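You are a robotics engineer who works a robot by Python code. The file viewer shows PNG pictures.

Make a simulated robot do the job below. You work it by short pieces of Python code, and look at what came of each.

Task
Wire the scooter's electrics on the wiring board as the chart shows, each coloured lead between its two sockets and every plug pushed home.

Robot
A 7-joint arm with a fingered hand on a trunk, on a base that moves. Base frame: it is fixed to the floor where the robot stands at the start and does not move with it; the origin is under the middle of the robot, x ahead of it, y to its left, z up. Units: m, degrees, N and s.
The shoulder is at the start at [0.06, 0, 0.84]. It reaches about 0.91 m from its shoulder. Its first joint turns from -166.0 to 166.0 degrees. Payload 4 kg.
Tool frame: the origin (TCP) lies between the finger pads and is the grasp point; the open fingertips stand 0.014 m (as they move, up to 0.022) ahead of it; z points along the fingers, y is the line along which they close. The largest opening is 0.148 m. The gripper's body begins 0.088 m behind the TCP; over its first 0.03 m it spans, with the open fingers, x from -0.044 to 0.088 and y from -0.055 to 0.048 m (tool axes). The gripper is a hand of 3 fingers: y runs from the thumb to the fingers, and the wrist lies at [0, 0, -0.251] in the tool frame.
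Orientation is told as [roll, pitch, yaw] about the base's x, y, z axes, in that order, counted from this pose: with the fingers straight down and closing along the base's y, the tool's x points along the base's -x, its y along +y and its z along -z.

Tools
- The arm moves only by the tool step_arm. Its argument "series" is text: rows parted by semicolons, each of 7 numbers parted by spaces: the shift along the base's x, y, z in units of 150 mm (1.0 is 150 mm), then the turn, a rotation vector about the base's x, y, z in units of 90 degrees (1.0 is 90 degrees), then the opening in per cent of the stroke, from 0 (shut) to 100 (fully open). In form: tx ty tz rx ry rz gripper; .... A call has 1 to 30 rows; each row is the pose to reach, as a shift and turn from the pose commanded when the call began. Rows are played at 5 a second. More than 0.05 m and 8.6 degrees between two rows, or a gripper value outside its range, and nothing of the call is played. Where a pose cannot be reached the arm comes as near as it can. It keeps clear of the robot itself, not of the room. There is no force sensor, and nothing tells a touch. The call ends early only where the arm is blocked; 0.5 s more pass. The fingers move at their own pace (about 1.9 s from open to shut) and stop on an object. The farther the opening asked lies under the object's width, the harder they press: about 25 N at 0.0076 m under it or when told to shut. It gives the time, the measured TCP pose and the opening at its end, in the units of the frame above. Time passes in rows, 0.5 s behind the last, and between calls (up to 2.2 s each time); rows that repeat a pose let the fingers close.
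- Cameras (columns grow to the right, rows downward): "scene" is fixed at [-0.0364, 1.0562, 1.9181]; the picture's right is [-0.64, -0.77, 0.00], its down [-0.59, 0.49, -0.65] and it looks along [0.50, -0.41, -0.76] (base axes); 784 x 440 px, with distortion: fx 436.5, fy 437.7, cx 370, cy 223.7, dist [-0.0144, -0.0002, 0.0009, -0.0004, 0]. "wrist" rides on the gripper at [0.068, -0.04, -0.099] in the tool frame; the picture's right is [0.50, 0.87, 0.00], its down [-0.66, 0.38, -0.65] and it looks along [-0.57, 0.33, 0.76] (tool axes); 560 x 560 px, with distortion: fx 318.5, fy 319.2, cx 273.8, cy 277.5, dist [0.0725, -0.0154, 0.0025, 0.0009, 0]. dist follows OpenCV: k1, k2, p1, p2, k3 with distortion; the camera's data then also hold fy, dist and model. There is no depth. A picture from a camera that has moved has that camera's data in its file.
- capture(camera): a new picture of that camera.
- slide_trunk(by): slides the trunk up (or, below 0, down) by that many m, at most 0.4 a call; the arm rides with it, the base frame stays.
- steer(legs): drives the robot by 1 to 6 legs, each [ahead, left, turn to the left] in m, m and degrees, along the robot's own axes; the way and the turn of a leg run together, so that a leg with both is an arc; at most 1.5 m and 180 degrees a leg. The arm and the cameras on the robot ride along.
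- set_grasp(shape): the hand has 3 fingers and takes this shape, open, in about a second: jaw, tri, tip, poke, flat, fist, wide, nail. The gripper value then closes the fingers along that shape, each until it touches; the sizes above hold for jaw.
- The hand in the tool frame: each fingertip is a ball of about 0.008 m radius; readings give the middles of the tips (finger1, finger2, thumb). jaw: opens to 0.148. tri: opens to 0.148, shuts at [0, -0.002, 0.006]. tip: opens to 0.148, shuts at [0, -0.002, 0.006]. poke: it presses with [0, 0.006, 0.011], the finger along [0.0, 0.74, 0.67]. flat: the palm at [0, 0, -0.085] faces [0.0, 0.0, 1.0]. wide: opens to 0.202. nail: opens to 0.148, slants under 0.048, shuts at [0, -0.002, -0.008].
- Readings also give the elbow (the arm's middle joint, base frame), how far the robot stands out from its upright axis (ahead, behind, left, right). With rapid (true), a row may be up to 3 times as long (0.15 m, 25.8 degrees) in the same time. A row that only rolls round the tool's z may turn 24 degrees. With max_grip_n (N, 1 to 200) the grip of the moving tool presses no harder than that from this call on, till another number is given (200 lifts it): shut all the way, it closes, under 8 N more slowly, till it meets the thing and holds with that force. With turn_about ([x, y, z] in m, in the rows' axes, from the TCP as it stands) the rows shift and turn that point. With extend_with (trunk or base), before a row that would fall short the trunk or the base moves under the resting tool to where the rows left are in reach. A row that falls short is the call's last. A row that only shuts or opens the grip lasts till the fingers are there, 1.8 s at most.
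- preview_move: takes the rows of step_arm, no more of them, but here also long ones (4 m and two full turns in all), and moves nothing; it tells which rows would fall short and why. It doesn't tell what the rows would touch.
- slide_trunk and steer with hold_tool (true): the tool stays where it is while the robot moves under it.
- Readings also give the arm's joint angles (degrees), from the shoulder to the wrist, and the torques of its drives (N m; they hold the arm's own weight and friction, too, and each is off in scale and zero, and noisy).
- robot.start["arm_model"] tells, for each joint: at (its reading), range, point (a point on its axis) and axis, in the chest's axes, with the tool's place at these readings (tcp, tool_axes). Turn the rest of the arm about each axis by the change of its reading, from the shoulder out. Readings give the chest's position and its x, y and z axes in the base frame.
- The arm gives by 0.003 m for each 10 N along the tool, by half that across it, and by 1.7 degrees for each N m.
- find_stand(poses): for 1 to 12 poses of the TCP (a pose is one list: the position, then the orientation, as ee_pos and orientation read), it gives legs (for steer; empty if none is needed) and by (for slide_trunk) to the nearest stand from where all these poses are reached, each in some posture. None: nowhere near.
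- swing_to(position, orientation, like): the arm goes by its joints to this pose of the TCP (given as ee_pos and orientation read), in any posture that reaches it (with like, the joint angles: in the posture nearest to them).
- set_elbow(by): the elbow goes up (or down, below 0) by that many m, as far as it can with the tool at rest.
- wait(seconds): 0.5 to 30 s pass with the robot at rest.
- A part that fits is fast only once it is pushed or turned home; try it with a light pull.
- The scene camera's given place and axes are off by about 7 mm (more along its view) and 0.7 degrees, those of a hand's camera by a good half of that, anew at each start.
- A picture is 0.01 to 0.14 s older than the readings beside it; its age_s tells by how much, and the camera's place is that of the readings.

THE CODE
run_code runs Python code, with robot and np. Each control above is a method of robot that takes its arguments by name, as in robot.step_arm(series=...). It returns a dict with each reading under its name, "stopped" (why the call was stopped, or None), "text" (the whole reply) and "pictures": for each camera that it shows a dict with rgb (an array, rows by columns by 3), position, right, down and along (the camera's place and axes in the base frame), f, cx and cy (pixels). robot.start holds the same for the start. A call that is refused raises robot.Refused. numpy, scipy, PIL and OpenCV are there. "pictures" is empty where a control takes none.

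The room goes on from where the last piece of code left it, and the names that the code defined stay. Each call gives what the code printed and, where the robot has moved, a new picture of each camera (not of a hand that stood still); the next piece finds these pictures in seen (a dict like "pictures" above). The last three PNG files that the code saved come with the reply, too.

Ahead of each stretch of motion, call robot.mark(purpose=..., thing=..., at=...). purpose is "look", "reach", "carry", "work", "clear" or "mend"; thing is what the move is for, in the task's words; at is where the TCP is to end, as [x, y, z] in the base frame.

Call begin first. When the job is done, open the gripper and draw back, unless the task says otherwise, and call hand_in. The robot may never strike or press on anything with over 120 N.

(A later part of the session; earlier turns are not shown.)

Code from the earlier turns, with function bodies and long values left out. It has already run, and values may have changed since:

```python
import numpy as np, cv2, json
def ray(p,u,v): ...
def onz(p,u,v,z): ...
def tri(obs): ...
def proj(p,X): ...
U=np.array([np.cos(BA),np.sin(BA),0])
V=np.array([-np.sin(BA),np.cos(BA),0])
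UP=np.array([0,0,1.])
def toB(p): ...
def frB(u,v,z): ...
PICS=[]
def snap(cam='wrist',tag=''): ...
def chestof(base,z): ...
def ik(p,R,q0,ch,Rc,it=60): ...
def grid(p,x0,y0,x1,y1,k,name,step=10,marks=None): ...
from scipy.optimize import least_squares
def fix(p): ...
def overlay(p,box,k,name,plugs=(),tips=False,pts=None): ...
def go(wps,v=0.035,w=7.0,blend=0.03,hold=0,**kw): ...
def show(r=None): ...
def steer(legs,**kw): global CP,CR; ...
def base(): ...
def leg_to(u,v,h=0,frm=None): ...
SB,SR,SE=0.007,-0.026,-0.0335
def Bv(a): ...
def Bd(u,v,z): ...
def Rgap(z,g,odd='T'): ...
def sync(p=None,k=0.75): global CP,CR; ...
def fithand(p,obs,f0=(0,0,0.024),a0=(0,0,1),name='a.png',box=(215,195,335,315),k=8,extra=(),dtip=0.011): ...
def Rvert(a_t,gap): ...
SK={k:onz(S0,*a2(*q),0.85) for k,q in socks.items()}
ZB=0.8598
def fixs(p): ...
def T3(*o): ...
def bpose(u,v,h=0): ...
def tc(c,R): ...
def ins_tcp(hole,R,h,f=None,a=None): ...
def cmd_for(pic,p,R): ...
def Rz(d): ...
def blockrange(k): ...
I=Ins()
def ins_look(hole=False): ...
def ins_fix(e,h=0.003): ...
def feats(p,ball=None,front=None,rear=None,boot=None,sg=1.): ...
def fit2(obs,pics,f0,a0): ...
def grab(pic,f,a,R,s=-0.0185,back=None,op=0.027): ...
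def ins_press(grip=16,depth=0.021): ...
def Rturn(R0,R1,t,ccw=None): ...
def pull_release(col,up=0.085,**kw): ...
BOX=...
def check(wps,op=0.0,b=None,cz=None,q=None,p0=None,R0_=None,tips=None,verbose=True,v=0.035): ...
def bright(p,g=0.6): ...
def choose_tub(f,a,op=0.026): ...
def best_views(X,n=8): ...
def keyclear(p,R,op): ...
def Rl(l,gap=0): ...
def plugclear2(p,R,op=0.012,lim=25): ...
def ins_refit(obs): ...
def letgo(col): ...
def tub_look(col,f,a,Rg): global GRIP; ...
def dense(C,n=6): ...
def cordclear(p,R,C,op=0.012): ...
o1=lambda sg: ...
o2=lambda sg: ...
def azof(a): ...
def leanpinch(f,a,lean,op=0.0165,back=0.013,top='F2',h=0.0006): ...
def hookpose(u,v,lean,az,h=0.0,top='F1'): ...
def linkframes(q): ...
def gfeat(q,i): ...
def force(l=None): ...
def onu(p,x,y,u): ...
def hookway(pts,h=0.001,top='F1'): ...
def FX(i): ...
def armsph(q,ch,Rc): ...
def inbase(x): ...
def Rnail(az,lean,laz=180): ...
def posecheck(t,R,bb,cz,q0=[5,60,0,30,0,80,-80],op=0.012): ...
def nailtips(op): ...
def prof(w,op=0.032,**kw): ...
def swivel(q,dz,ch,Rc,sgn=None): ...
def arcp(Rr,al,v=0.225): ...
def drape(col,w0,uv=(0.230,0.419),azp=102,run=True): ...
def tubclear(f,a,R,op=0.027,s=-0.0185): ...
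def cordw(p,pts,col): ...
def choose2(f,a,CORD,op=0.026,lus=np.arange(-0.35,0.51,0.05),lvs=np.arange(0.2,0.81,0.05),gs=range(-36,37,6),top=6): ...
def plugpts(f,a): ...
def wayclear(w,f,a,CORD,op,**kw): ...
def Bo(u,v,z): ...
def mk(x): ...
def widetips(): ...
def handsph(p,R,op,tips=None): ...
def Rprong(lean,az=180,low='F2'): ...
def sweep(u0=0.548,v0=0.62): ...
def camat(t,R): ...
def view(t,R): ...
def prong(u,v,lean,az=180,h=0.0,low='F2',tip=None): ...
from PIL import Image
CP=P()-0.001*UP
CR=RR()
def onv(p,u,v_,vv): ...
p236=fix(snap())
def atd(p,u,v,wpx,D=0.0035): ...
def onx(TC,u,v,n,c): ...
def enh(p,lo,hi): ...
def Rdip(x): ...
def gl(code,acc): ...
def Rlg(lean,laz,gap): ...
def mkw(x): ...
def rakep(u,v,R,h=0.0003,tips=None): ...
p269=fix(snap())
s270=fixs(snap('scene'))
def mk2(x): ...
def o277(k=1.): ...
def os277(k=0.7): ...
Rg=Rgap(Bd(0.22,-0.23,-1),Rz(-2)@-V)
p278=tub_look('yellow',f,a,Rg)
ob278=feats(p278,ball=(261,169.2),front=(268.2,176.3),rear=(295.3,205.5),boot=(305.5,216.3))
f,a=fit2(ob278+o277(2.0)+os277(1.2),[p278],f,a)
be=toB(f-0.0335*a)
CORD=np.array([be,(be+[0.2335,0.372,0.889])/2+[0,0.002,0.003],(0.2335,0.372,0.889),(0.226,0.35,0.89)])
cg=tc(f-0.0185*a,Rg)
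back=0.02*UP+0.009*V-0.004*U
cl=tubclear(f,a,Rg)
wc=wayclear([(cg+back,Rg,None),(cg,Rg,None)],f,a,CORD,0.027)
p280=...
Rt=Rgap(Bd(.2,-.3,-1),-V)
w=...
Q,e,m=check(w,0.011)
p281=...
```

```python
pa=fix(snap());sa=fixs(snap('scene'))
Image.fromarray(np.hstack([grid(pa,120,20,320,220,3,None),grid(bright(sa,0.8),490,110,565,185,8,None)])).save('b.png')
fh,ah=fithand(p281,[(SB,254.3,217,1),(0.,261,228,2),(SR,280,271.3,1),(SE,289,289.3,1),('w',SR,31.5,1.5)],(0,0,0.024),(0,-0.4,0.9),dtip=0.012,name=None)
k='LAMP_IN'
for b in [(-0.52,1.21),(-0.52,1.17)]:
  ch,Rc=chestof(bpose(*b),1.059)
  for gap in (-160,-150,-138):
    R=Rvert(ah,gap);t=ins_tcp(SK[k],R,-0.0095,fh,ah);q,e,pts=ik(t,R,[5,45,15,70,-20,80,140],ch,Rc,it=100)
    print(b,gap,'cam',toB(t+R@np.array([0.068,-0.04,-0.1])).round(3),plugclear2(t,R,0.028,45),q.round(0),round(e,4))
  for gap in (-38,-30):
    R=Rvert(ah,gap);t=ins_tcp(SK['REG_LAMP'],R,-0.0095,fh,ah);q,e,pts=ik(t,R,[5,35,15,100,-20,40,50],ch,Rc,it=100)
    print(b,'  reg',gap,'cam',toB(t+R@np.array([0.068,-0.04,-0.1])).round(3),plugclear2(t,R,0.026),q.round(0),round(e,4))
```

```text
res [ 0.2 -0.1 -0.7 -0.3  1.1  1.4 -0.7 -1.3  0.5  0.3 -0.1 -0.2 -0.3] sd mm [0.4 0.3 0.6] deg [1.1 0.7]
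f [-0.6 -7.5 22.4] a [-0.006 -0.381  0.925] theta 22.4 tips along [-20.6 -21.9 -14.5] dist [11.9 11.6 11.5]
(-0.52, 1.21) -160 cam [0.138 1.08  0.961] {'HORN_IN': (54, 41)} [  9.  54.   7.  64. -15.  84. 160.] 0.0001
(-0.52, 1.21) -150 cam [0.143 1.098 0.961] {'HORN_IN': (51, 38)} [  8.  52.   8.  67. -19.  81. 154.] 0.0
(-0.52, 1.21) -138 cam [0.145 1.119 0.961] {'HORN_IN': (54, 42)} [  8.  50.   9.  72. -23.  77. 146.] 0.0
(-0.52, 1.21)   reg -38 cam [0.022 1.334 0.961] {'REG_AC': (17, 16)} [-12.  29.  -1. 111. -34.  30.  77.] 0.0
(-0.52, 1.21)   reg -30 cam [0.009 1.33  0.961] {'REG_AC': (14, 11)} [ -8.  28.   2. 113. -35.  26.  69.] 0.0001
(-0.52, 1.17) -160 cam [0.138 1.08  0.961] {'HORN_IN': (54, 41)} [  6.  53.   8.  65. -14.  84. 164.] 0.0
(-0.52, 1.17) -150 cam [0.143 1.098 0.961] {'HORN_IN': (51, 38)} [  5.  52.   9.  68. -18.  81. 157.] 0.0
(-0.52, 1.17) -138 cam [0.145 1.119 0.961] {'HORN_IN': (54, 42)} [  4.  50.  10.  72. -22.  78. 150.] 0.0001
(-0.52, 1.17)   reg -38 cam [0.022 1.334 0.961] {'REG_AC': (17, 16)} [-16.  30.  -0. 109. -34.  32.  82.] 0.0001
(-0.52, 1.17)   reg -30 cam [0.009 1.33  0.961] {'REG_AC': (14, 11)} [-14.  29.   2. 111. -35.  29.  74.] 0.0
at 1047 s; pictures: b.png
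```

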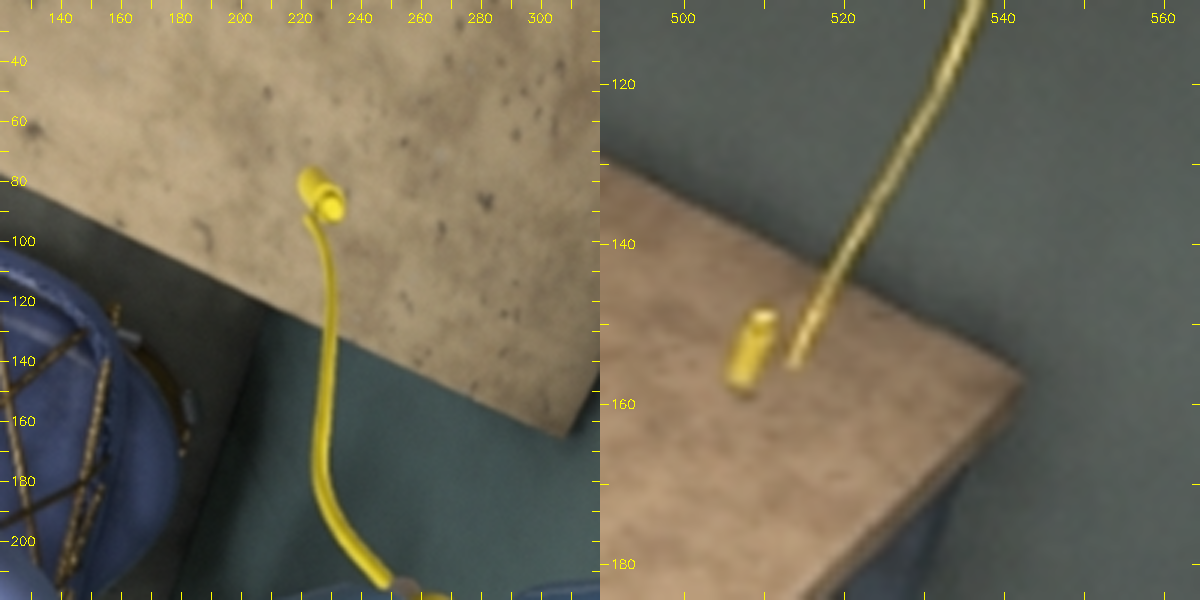

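```python
steer([leg_to(-0.52,1.20)]);show();print(base())
Ri=Rvert(ah,-152);ph=ins_tcp(SK[k],Ri,0.023,fh,ah)
w=[(frB(-0.105,1.135,1.15),Rturn(CR,Ri,0.3),None),(frB(-0.08,1.125,1.03),Rturn(CR,Ri,0.65),None),(frB(-0.04,1.12,0.95),Ri,None),(frB(0.02,1.119,0.925),Ri,None),(ph,Ri,None)]
Q,e,m=check(w,0.011,v=0.03);print(Q[::3].round(0),toB(ph))
```

```text
t 1056.4 stopped None B [-0.1116  1.1379  1.2708] ori [16.5, 11.3, -176.3] open 0.0144 meas-cmd mm [ 0.7  2.7 -0.1] [-0.1  0.   0. ]
  q [19.3, -11.3, 17.4, 87.4, -12.8, 91.7, 88.8] tq [0.48, -3.45, -0.73, -6.95, -0.2, -0.35, 0.0] chest z 1.0594
  tips [[10.2, 4.3, 5.1], [-10.5, 5.5, 4.1], [-0.1, -12.6, 4.6]]
[-0.4958  1.2082 -2.1   ]
rows 17 ik err 0.0001 q end [ 12.  46.  16.  74. -23.  83. 159.] travel 242 max|q| [ 21.  46.  22. 107.  23.  92. 160.] min q4 74.0 
  clear mm {}
[[ 19. -11.  17.  87. -13.  92.  89.]
 [ 20. -10.  19.  96. -13.  86.  99.]
 [ 21.  -4.  21. 105. -14.  79. 115.]
 [ 21.   8.  22. 107. -17.  74. 134.]
 [ 17.  25.  19.  99. -20.  75. 155.]
 [ 13.  41.  17.  82. -22.  80. 159.]] [0.0445 1.1181 0.9159]
at 1056 s; pictures: scene, wrist
```

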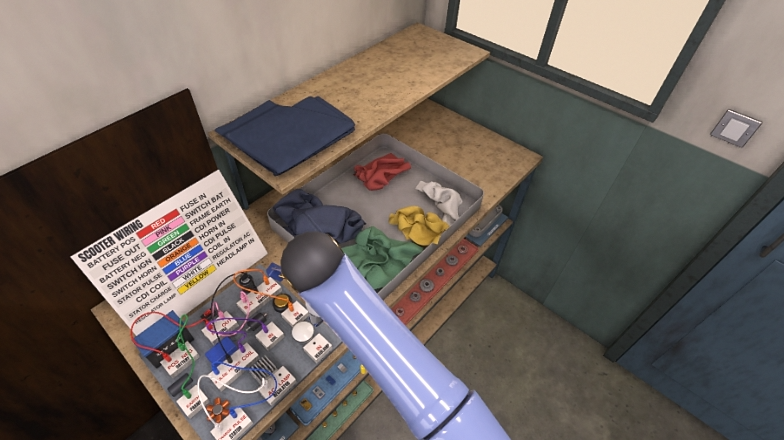

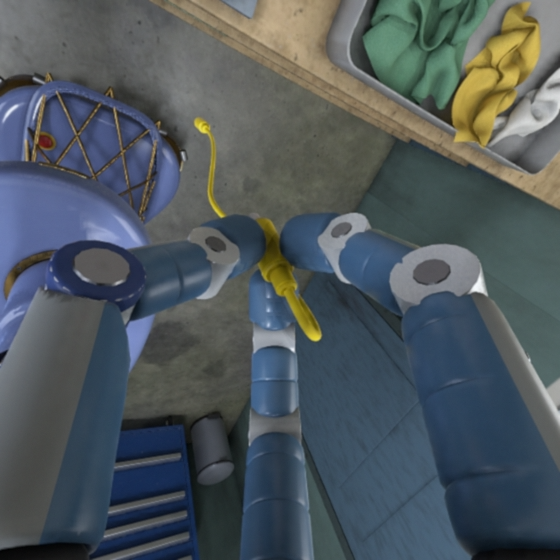

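```python
print('lamp face',T3((p236,243,256.5),(s270,302.3,331)),T3((p269,207,354),(s270,302.3,331)))
t=ins_tcp(SK[k],Ri,-0.013,fh,ah);S=handsph(t,Ri,0.028);r_=np.hypot(S[:,0]-0.095,S[:,1]-1.118);print('lowest over lamp',(S[:,2]-S[:,3])[r_<0.035].min().round(4))
go(w,v=0.03,blend=0.018,hold=2);show();print(force())
p282=fix(snap());overlay(p282,(205,155,345,315),6,'a.png',plugs=[(p282['P']+p282['R']@fh,p282['R']@ah)],pts=[SK[k]])
```

```text
lamp face (array([0.0883, 1.1178, 0.8618]), 0.1) (array([0.0929, 1.115 , 0.8508]), 0.6)
lowest over lamp 0.8599
t 1060.4 stopped None B [0.0454 1.1201 0.9145] ori [22.5, 0.4, 124.7] open 0.0143 meas-cmd mm [ 0.7  2.1 -1.4] [-0.1  0.1  0.1]
  q [10.3, 45.9, 14.3, 73.7, -21.3, 82.3, 158.2] tq [0.48, -13.05, 1.44, -6.25, -0.1, 0.44, 0.0] chest z 1.0594
  tips [[10.2, 4.3, 5.1], [-10.5, 5.5, 4.1], [-0.1, -12.6, 4.6]]
(array([-0.2,  0. , -0.4]), array([ 0.09, -0.21,  0.01, -0.21, -0.02, -0.  ,  0.01]))
at 1061 s; pictures: scene, wrist, a.png
```

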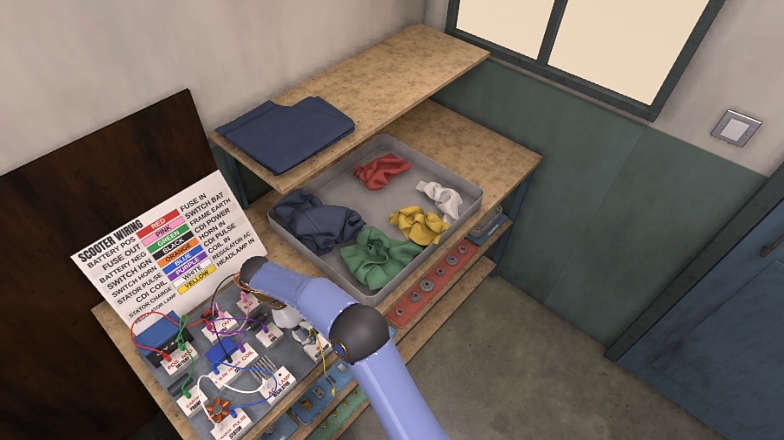

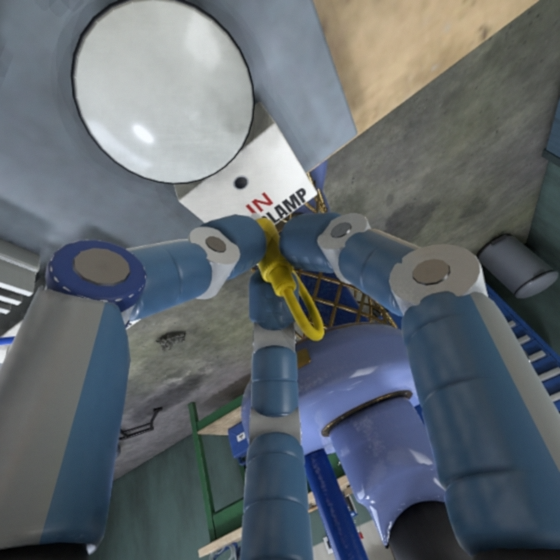

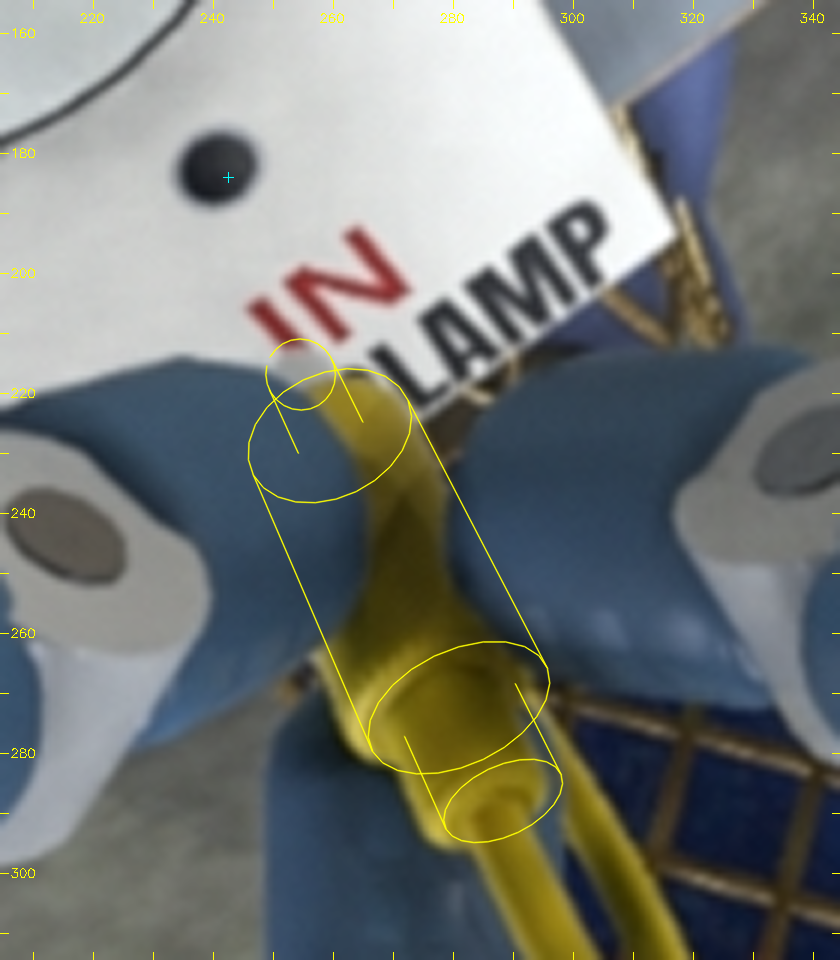

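```python
fh,ah=fithand(p282,[(SB,256.3,217.8,1),(0.,262,228.5,2),(SR,277.3,271.5,1),(SE,285,289.3,1),('w',SR,31.5,1.5)],fh,ah,dtip=0.0118,name='c.png')
rimw=[(72,85),(80,30),(110,160),(170,183),(225,162),(254,110),(245,60),(205,12)]
rims=[(291.6,331),(313.2,330.6),(302.5,320.6),(302,341.3),(294.5,323.8),(310,338.3)]
def Fc(x): return np.r_[[np.hypot(*(toB(onz(p282,*px,x[2]))[:2]-x[:2]))-x[3] for px in rimw],[0.4*(np.hypot(*(toB(onz(s270,*px,x[2]))[:2]-x[:2]))-x[3]) for px in rims]]*1e3
so=least_squares(Fc,[0.092,1.118,0.86,0.027]);print(so.x.round(4),so.fun.round(1));LMP=so.x
for gap in (-152,-145,-138):
    R=Rvert(ah,gap);t=ins_tcp(SK[k],R,-0.0135,fh,ah);S=handsph(t,R,0.012);r_=np.hypot(S[:,0]-LMP[0],S[:,1]-LMP[1])
    top=LMP[2]+0.006*np.clip(1-(r_/LMP[3])**2,0,1)
    print(gap,round(1e3*(np.hypot(np.maximum(r_-LMP[3],0),np.maximum(S[:,2]-top,0))-S[:,3]).min(),1))
```

```text
res [ 0.3 -0.2 -0.7 -0.3  1.1  1.3 -0.5 -1.2  0.6  0.7 -0.2 -0.5 -0.3] sd mm [0.5 0.4 0.6] deg [1.1 0.7]
f [-0.7 -6.9 22.6] a [-0.002 -0.319  0.948] theta 18.6 tips along [-20.2 -21.5 -15.3] dist [12.  11.4 11.2]
[0.0883 1.1188 0.8631 0.0298] [-0.4  0.2  0.7  0.2 -1.   0.6  0.1 -0.3 -0.9 -0.1  0.2 -0.2  0.2  0.5]
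-152 -1.1
-145 -0.5
-138 0.2
at 1061 s; pictures: c.png
```

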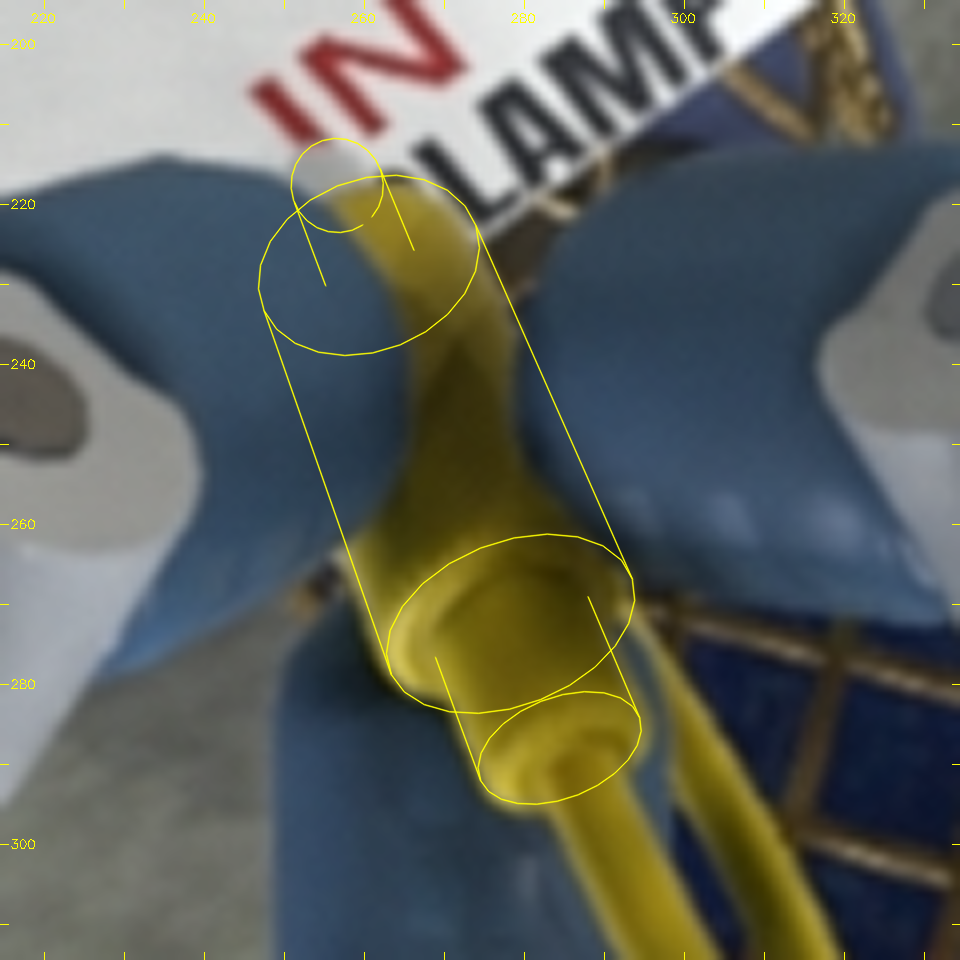

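```python
for gap in (-130,-125,-120):
    R=Rvert(ah,gap);t=ins_tcp(SK[k],R,-0.0135,fh,ah);S=handsph(t,R,0.012);r_=np.hypot(S[:,0]-LMP[0],S[:,1]-LMP[1])
    top=LMP[2]+0.006*np.clip(1-(r_/LMP[3])**2,0,1)
    print(gap,round(1e3*(np.hypot(np.maximum(r_-LMP[3],0),np.maximum(S[:,2]-top,0))-S[:,3]).min(),1),toB(t+R@np.array([0.068,-0.04,-0.1])).round(3))
def ins_align2(k,ref,f,a,gap,uv,what):
    I.k,I.ref,I.f,I.a=k,ref,f,a;I.ur,I.vr=blockrange(k);I.H=onz(ref,*uv,ZB);print('hole',toB(I.H),'was',toB(SK[k]))
    I.R=Rvert(a,gap)
    robot.mark(purpose='work',thing=what,at=list(map(float,ins_tcp(I.H,I.R,-0.0095,f,a))))
    pc,Rc=cmd_for(ref,ins_tcp(I.H,I.R,0.0045,f,a),I.R)
    go([(pc+0.006*UP,Rc,None),(pc,Rc,None)],v=0.008,w=6,blend=0.003,hold=1)
    q,e=ins_look(True)
    if np.hypot(*e[:2])>0.002: q,e=ins_fix(e)
    I.q,I.e=q,e;show()
    overlay(q,(225,185,325,315),7,'a.png',plugs=[(q['P']+q['R']@f,q['R']@a)],pts=[I.H])
ins_align2('LAMP_IN',p282,fh,ah,-125,(240.7,182.7),'yellow plug into HEADLAMP IN socket')
```

```text
-130 1.3 [0.141 1.128 0.962]
-125 2.0 [0.139 1.136 0.962]
-120 2.8 [0.137 1.145 0.962]
hole [0.0441 1.118  0.8598] was [0.0428 1.1178 0.8598]
  hole seen [0.2 0.3 0. ] corr 0.99
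tip-hole mm [-0.1 -0.   5.1] axis [ 0.004  0.004 -1.   ]
t 1062.5 stopped None B [0.0451 1.1191 0.8982] ori [18.3, 0.2, 151.1] open 0.0143 meas-cmd mm [ 0.9  2.5 -0.5] [ 0.1 -0.2 -0.2]
  q [13.4, 40.8, 19.4, 86.4, -29.5, 68.7, 140.4] tq [0.55, -12.31, 1.99, -5.78, -0.08, 0.26, 0.02] chest z 1.0596
  tips [[10.2, 4.3, 5.1], [-10.5, 5.5, 4.1], [-0.1, -12.6, 4.6]]
at 1063 s; pictures: scene, wrist, a.png
```

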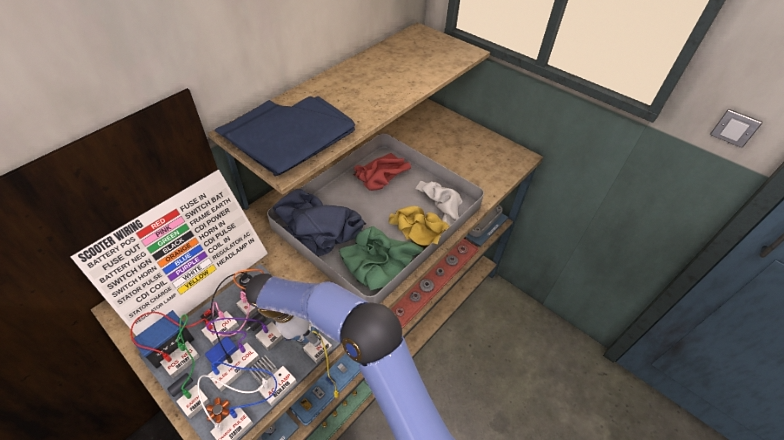

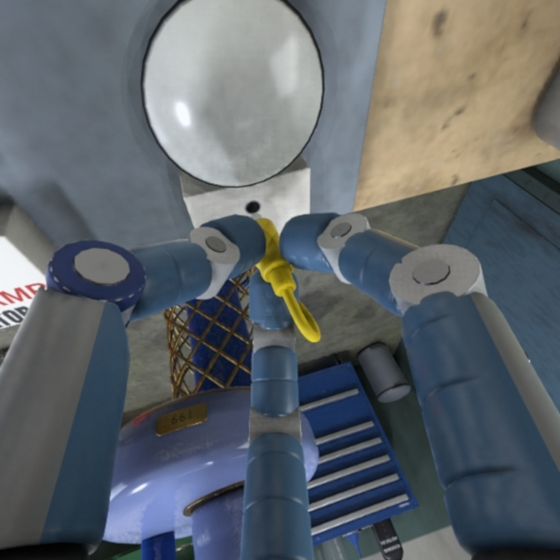

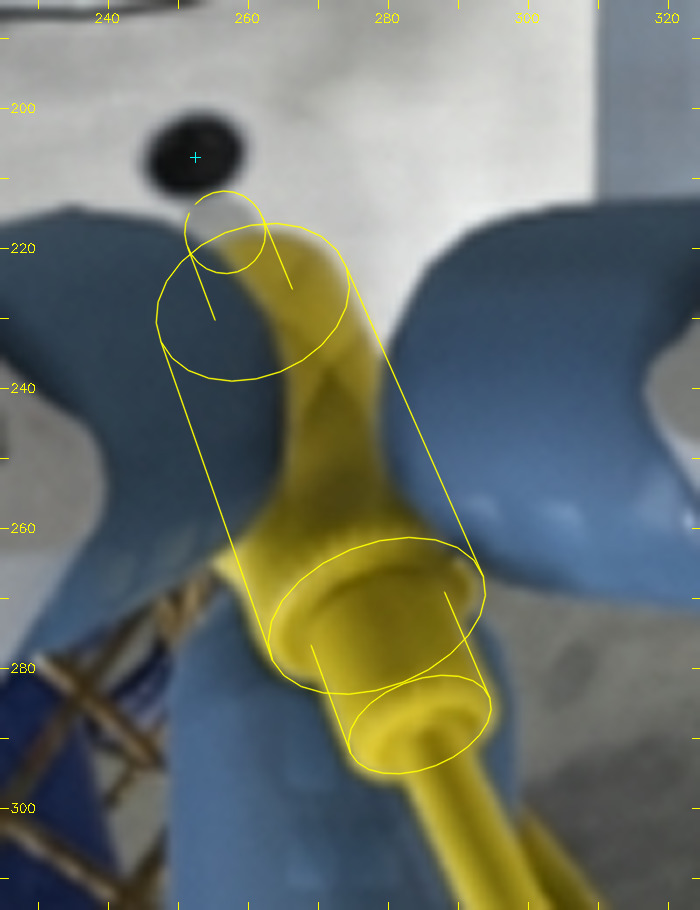

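```python
print(ins_press(depth=0.0205))
```

```text
reg [0.8 1.4 0. ] score 0.64 TCP [0.0471 1.1196 0.8896]
tip-hole mm [ 2.1  1.6 -3.4] axis [ 0.003  0.005 -1.   ]
half in, F 1.7 shift [0.1 0.1 0. ]
t 1065.2 stopped None B [0.0459 1.1198 0.8817] ori [18.2, 0.3, 151.1] open 0.0137 meas-cmd mm [0.9 2.2 8.6] [ 0.2 -0.3 -0.2]
  q [12.6, 42.7, 18.5, 86.8, -30.1, 66.4, 141.4] tq [-0.49, -5.78, 1.69, -1.89, 0.48, -1.65, -0.01] chest z 1.0603
  tips [[7.4, 5.0, 4.9], [-10.4, 5.9, 3.7], [0.2, -11.0, 3.1]]
  reg [ 0.5  1.1 -0.6] score 0.24 TCP [0.0467 1.1203 0.88  ]
tip-hole mm [  1.9   2.1 -13. ] axis [ 0.007  0.002 -1.   ]
pressed, F 14.2
True
at 1065 s; pictures: scene, wrist, b.png, a.png
```

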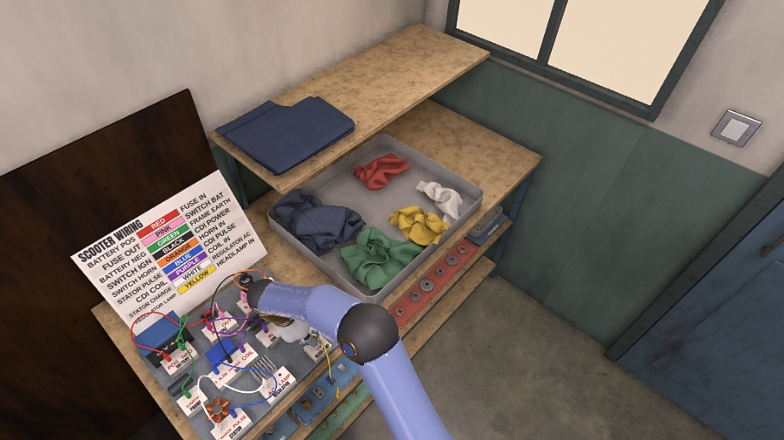

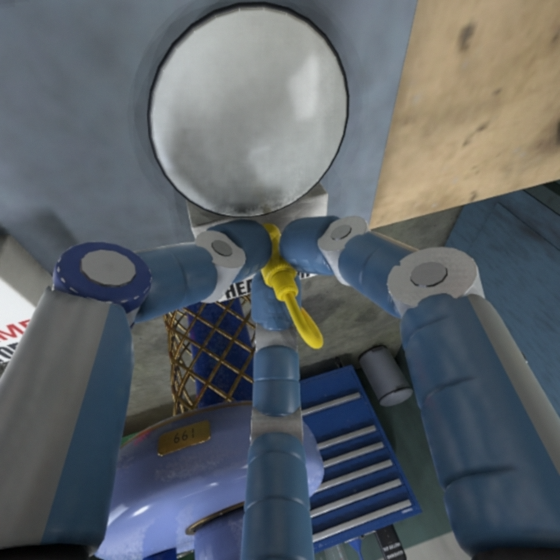

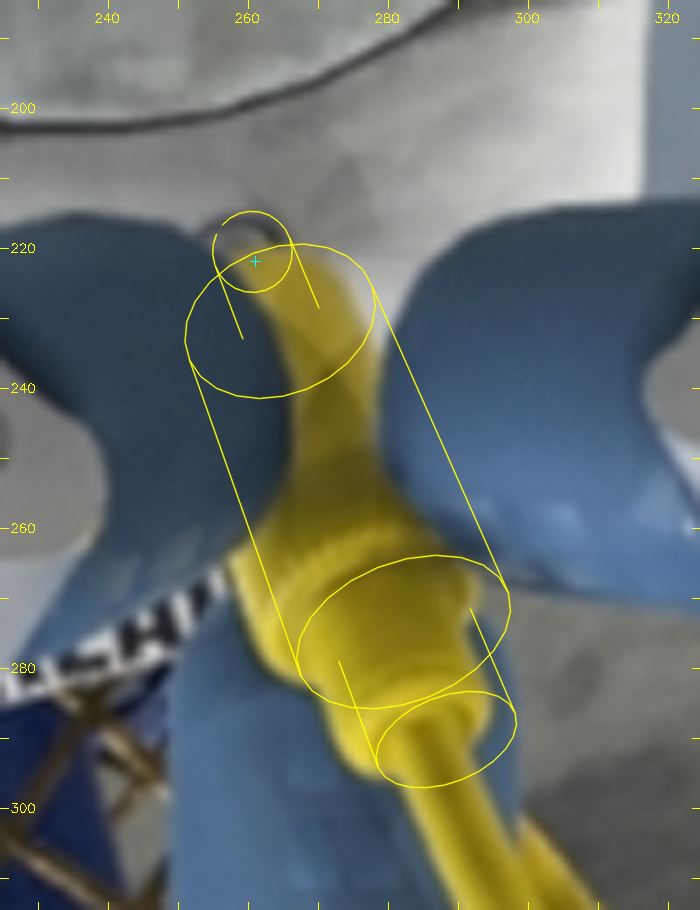

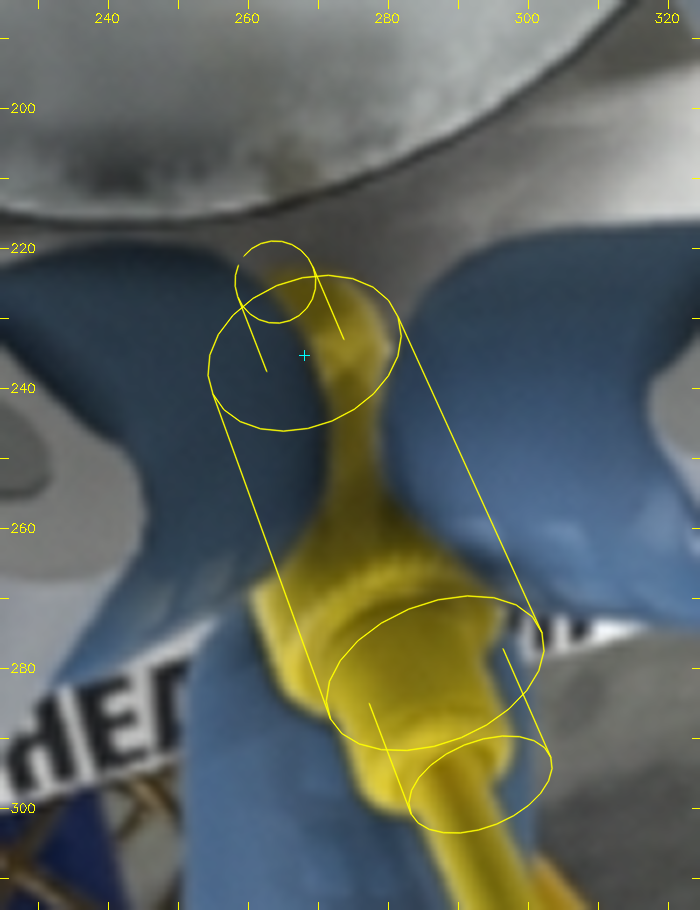

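```python
import inspect
show()
```

```text
t 1065.2 stopped None B [0.0459 1.1198 0.8817] ori [18.2, 0.3, 151.1] open 0.0137 meas-cmd mm [0.9 2.2 8.6] [ 0.2 -0.3 -0.2]
  q [12.6, 42.7, 18.5, 86.8, -30.1, 66.4, 141.4] tq [-0.49, -5.78, 1.69, -1.89, 0.48, -1.65, -0.01] chest z 1.0603
  tips [[7.4, 5.0, 4.9], [-10.4, 5.9, 3.7], [0.2, -11.0, 3.1]]
at 1065 s; pictures: none, as the robot has not moved
```

```python
robot.mark(purpose='work',thing='yellow plug in HEADLAMP IN',at=list(map(float,I.p0-0.0105*UP)))
p=pull_release('yellow',op=0.028,up=0.045);print(force())
```

```text
t 1066.0 stopped None B [0.0457 1.119  0.882 ] ori [18.2, 0.3, 151.1] open 0.0131 meas-cmd mm [ 1.2  2.2 -1.1] [ 0.2 -0.3 -0.2]
  q [12.8, 42.2, 18.4, 87.0, -29.7, 66.6, 141.0] tq [1.1, -13.26, 1.49, -5.93, -0.19, 0.91, -0.02] chest z 1.0593
  tips [[9.2, 5.9, 5.3], [-9.7, 5.1, 3.1], [-0.2, -12.0, 3.7]]
  reg [ 0.4  1.1 -0.3] score 0.34 TCP [0.0459 1.1201 0.8817]
tip-hole mm [  1.    2.  -11.3] axis [ 0.005  0.004 -1.   ]
pull, F -1.8
rise mm 1.7
t 1068.0 stopped None B [0.0523 1.131  0.9242] ori [18.2, 0.2, 151.1] open 0.0294 meas-cmd mm [-0.3  2.4 -0.4] [ 0.2 -0.2 -0.2]
  q [12.4, 40.0, 20.4, 83.1, -28.7, 73.0, 140.2] tq [0.13, -12.25, 2.08, -6.14, -0.05, 0.24, 0.02] chest z 1.0598
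  tips [[19.5, 10.6, 6.5], [-19.3, 11.4, 4.9], [0.2, -22.4, 5.0]]
(array([-0.1, -0.4, -0.4]), array([-0.26, -0.25,  0.13, -0.06,  0.06, -0.04,  0.03]))
at 1068 s; pictures: scene, wrist, c.png, a.png
```

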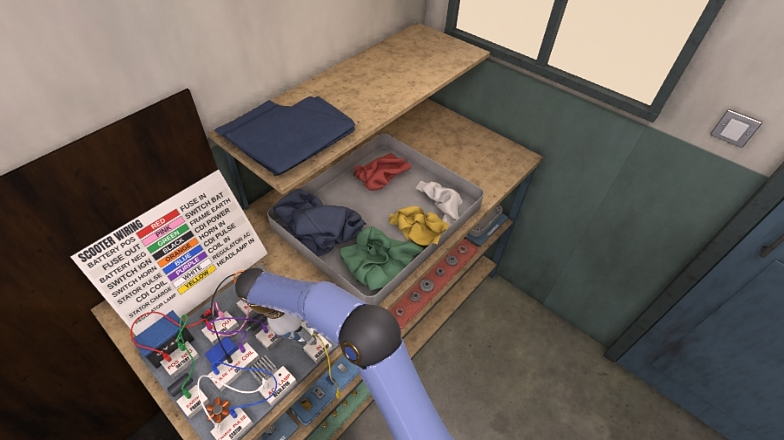

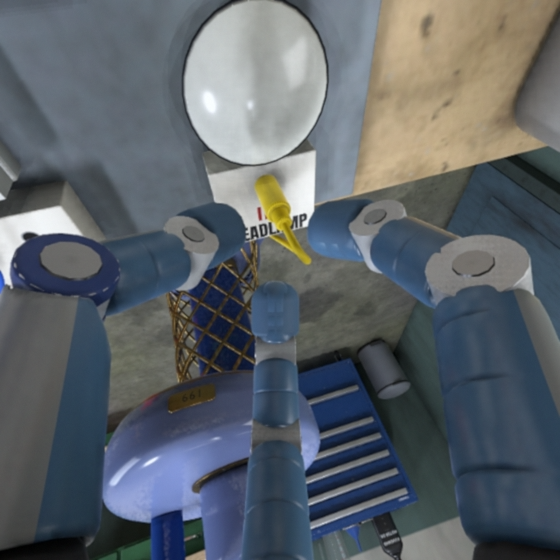

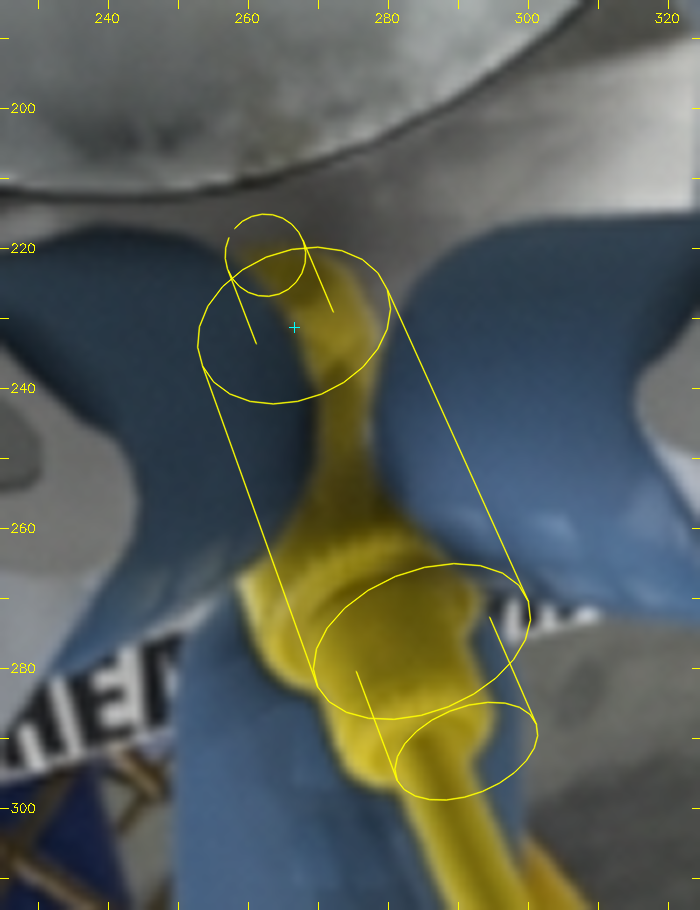

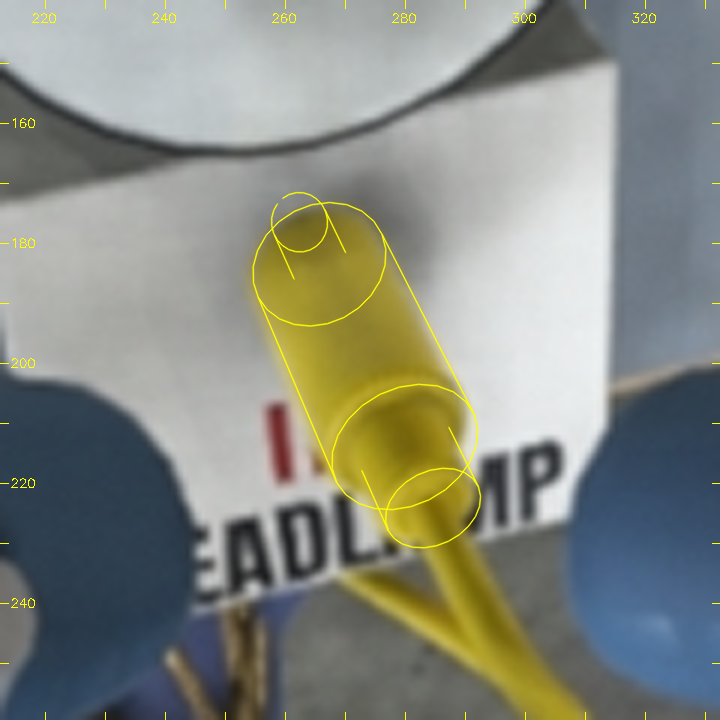

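```python
s1=fixs(snap('scene'));w1=fix(snap('wrist'))
grid(s1,280,310,380,420,8,'a.png')
grid(w1,200,160,400,400,4,'b.png')
for u in (-0.04,-0.03,-0.02,-0.01):
    o,d=ray(s1,336,395);ob=toB(o);db=Bv(d);print(u,(ob+db*(u-ob[0])/db[0]).round(3))
print(toB(s1['position']),toB(w1['position']))
```

```text
-0.04 [-0.04   1.133  0.667]
-0.03 [-0.03   1.126  0.633]
-0.02 [-0.02   1.119  0.599]
-0.01 [-0.01   1.113  0.565]
[-0.41    1.3796  1.9237] [0.1418 1.147  1.001 ]
at 1068 s; pictures: a.png, b.png
```

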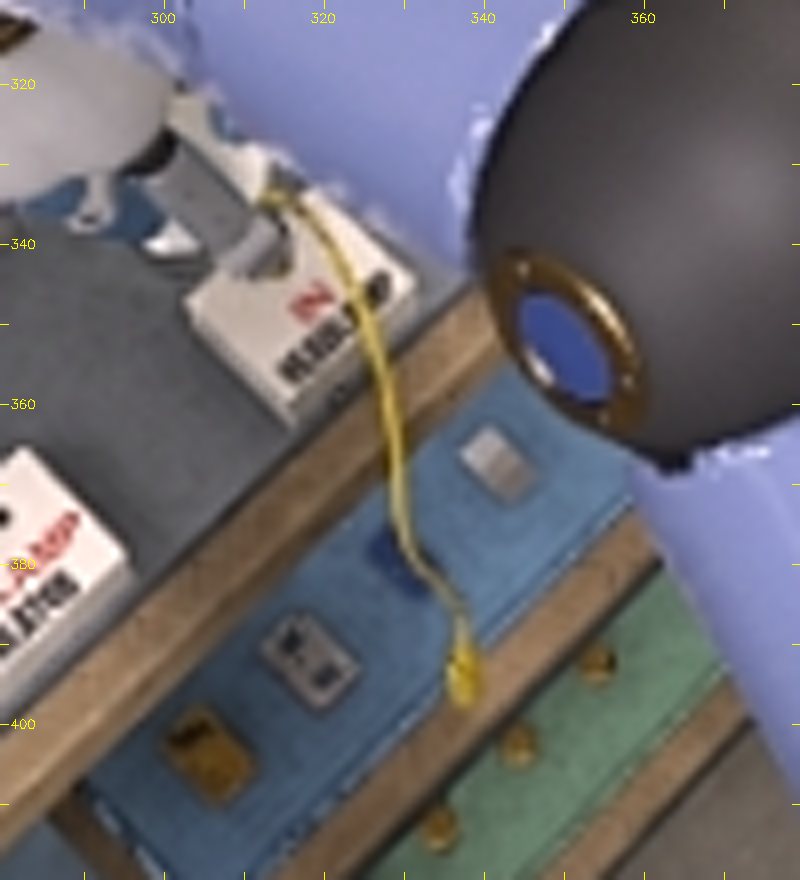

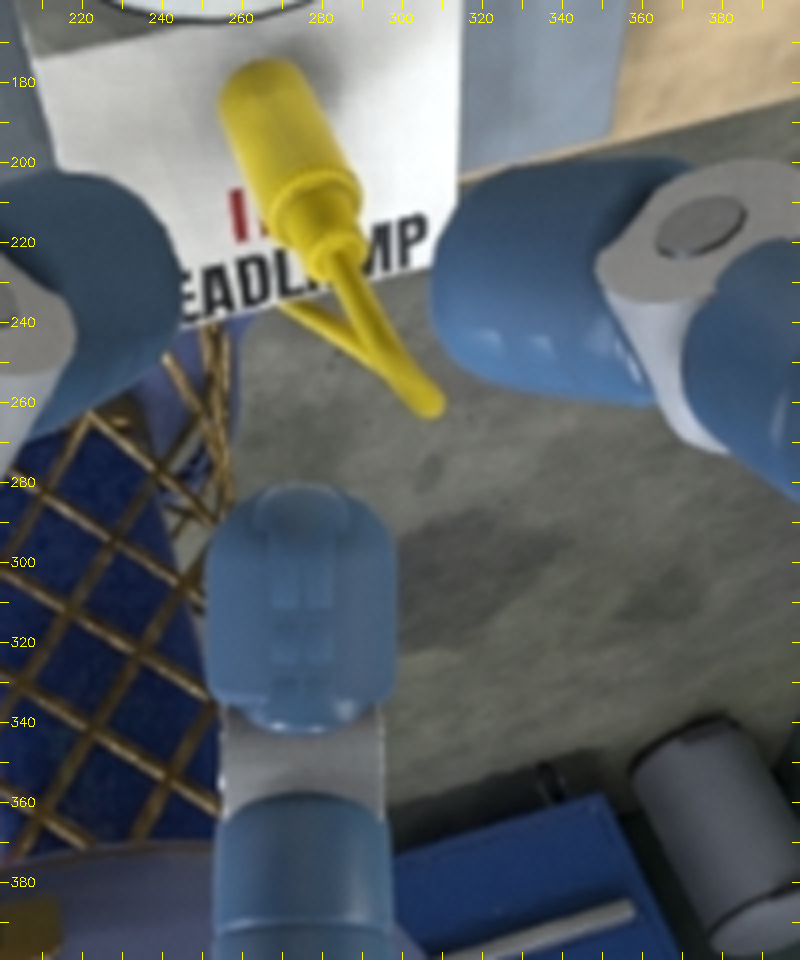

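```python
grid(s1,190,260,340,400,7,'a.png',marks=proj(s1,[w1['position']]))
print({k:toB(v).round(3).tolist() for k,v in SK.items()})
for i in range(len(PICS)-1,len(PICS)-30,-1):
    p=PICS[i];print(i,p['cam'],toB(p['P']).round(3))
```

```text
{'BAT_POS': [0.275, 1.405, 0.86], 'BAT_NEG': [0.276, 1.366, 0.86], 'FUSE_IN': [0.276, 1.282, 0.86], 'FUSE_OUT': [0.276, 1.244, 0.86], 'SW_BAT': [0.279, 1.171, 0.86], 'SW_IGN': [0.278, 1.131, 0.86], 'SW_HORN': [0.278, 1.09, 0.86], 'EARTH': [0.159, 1.419, 0.86], 'CDI_PULSE': [0.16, 1.34, 0.86], 'CDI_POWER': [0.162, 1.299, 0.86], 'CDI_COIL': [0.161, 1.259, 0.86], 'COIL_IN': [0.16, 1.183, 0.86], 'HORN_IN': [0.162, 1.096, 0.86], 'ST_CHARGE': [0.04, 1.408, 0.86], 'ST_PULSE': [0.042, 1.369, 0.86], 'REG_AC': [0.043, 1.273, 0.86], 'REG_LAMP': [0.041, 1.233, 0.86], 'LAMP_IN': [0.044, 1.118, 0.86]}
487 wrist [0.052 1.131 0.924]
486 scene [0.052 1.131 0.924]
485 wrist [0.052 1.131 0.924]
484 wrist [0.046 1.119 0.882]
483 wrist [0.046 1.12  0.882]
482 wrist [0.045 1.119 0.89 ]
481 wrist [0.045 1.119 0.898]
480 wrist [0.045 1.12  0.914]
479 scene [0.011 0.262 1.27 ]
478 wrist [0.011 0.262 1.27 ]
477 wrist [0.011 0.262 1.27 ]
476 wrist [0.24  0.404 0.858]
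475 wrist [0.24  0.404 0.858]
474 wrist [0.227 0.421 0.904]
473 scene [0.216 0.432 0.945]
472 wrist [0.216 0.432 0.945]
471 scene [0.233 0.42  0.892]
470 wrist [0.233 0.42  0.892]
469 wrist [0.221 0.143 0.853]
468 wrist [0.219 0.147 0.85 ]
467 scene [0.058 0.128 0.836]
466 wrist [0.058 0.128 0.836]
465 scene [0.327 0.086 0.836]
464 wrist [0.327 0.086 0.836]
463 wrist [0.415 0.038 0.862]
462 scene [0.11  0.208 1.001]
461 wrist [0.11  0.208 1.001]
460 wrist [-0.073  1.372  0.985]
459 scene [-0.073  1.372  0.985]
at 1068 s; pictures: a.png
```

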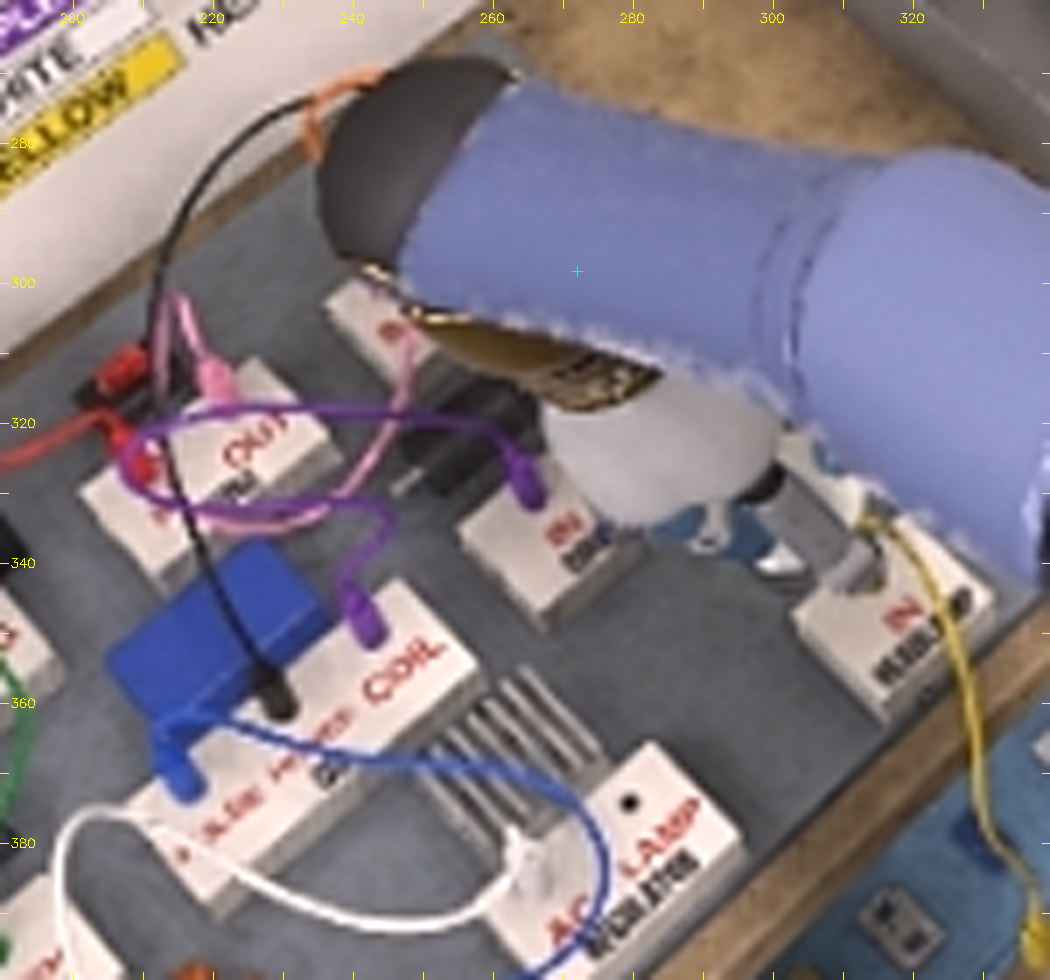

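```python
sp=np.array([(313,334),(316,333.3),(319.5,336),(323,343),(326,351),(328.5,361),(329.3,372),(331,379),(335,383),(337,388),(337.3,391.5),(337.5,397)])
wp=np.array([(284,226),(295,245),(307,261),(300,253),(290,246),(280,240),(271,236)])
def dens(a,n=12): return np.concatenate([np.linspace(a[i],a[i+1],n,endpoint=False) for i in range(len(a)-1)]+[a[-1:]])
for x in wp:
    r=[]
    for y in dens(sp):
        X,e=tri([(w1,*x),(s1,*y)]);r.append((max(e),toB(X).round(3).tolist(),y.round(1).tolist()))
    r.sort(key=lambda t:t[0]);print(x,[(round(a*1e3,1),b,c) for a,b,c in r[:2]])
for y in sp[4:]:
    o,d=ray(s1,*y);ob=toB(o);db=Bv(d);print(y,[(ob+db*(u-ob[0])/db[0]).round(3).tolist() for u in (-0.02,-0.03,-0.04,-0.05)])
print(BOX)
```

```text
[284 226] [(0.0, [0.009, 1.109, 0.856], [325.2, 349.0]), (0.4, [0.008, 1.109, 0.855], [325.5, 349.7])]
[295 245] [(0.0, [0.013, 1.109, 0.878], [323.5, 344.3]), (0.4, [0.015, 1.109, 0.879], [323.2, 343.7])]
[307 261] [(0.0, [0.037, 1.114, 0.912], [314.5, 333.6]), (0.1, [0.021, 1.109, 0.898], [321.0, 338.9])]
[300 253] [(0.1, [0.04, 1.116, 0.909], [313.0, 334.0]), (0.1, [0.04, 1.116, 0.909], [313.2, 333.9])]
[290 246] [(0.2, [0.009, 1.11, 0.874], [324.2, 346.3]), (0.2, [0.008, 1.11, 0.873], [324.5, 347.0])]
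[280 240] [(0.1, [0.001, 1.113, 0.859], [326.2, 351.8]), (0.4, [0.002, 1.112, 0.86], [326.0, 351.0])]
[271 236] [(0.0, [-0.005, 1.116, 0.847], [327.2, 356.0]), (0.5, [-0.003, 1.115, 0.849], [327.0, 355.2])]
[326. 351.] [[-0.02, 1.126, 0.918], [-0.03, 1.133, 0.944], [-0.04, 1.139, 0.97], [-0.05, 1.146, 0.996]]
[328.5 361. ] [[-0.02, 1.124, 0.856], [-0.03, 1.131, 0.883], [-0.04, 1.137, 0.91], [-0.05, 1.144, 0.938]]
[329.3 372. ] [[-0.02, 1.128, 0.791], [-0.03, 1.134, 0.82], [-0.04, 1.141, 0.849], [-0.05, 1.147, 0.878]]
[331. 379.] [[-0.02, 1.127, 0.739], [-0.03, 1.133, 0.769], [-0.04, 1.14, 0.8], [-0.05, 1.146, 0.83]]
[335. 383.] [[-0.02, 1.116, 0.689], [-0.03, 1.123, 0.72], [-0.04, 1.129, 0.752], [-0.05, 1.136, 0.784]]
[337. 388.] [[-0.02, 1.112, 0.641], [-0.03, 1.119, 0.674], [-0.04, 1.125, 0.707], [-0.05, 1.132, 0.74]]
[337.3 391.5] [[-0.02, 1.113, 0.614], [-0.03, 1.119, 0.648], [-0.04, 1.126, 0.682], [-0.05, 1.133, 0.715]]
[337.5 397. ] [[-0.02, 1.115, 0.573], [-0.03, 1.122, 0.607], [-0.04, 1.129, 0.642], [-0.05, 1.135, 0.676]]
{'shelf': ((0.277, 0.05, 1.14), (0.61, 0.985, 1.162)), 'tubR': ((0.03, 0.37, 0.8), (0.465, 0.374, 0.887)), 'tubB': ((0.476, 0.385, 0.8), (0.482, 0.935, 0.887)), 'tubF': ((0.017, 0.385, 0.8), (0.021, 0.935, 0.887)), 'tubL': ((0.03, 0.943, 0.8), (0.465, 0.947, 0.887)), 'bench': ((-0.008, 0, 0.7845), (0.6, 1.5, 0.8195)), 'wallR': ((-1, -0.1, 0), (1, -0.02, 2)), 'wallB': ((0.63, -1, 0), (0.7, 2, 2)), 'window': ((-0.9, -0.1, 1.08), (0.5, 0.02, 2)), 'post': ((0.585, 0.055, 0.8), (0.625, 0.095, 1.14))}
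at 1068 s; pictures: none, as the robot has not moved
```

```python
c0=np.array([-0.025,1.117,0.612]);B=lambda *a:frB(np.array(a,float))
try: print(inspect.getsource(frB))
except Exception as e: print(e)
print(toB(CP),CR@np.array([0,0,1.]),Bv(CR[:,2]))
look1=frB(c0+np.array([-0.055,0,0.07]))
def mk(x):
    v,g1,g2,g3,l1=x
    return [(frB(np.array([0.052,1.135,0.955])),Rlg(17,-120,-120),None),
            (frB(np.array([-0.03,(v+1.13)/2,0.965])),Rlg(12,-90,g1),None),
            (frB(np.array([-0.088,v,0.945])),Rlg(l1,-40,g2),None),
            (frB(np.array([-0.10,v,0.86])),Rlg(l1+3,-10,g3),None),
            (frB(np.array([-0.10,(v+1.117)/2,0.77])),Rlg(22,0,0),None),
            (look1,Rl(26,0),None)]
for x in [(1.117,-85,-50,-20,12),(1.09,-85,-50,-20,12),(1.06,-85,-50,-20,12),(1.117,-85,-50,-20,5)]:
    print(x);Q,e,m=check(mk(x),op=0.03);print(Q[::3].round(0))
```

```text
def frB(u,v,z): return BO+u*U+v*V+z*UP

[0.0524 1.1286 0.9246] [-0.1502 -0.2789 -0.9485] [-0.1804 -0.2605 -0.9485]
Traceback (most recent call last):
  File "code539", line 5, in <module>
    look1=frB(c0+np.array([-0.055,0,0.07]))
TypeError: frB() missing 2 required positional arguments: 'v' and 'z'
at 1068 s; pictures: none, as the robot has not moved
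```

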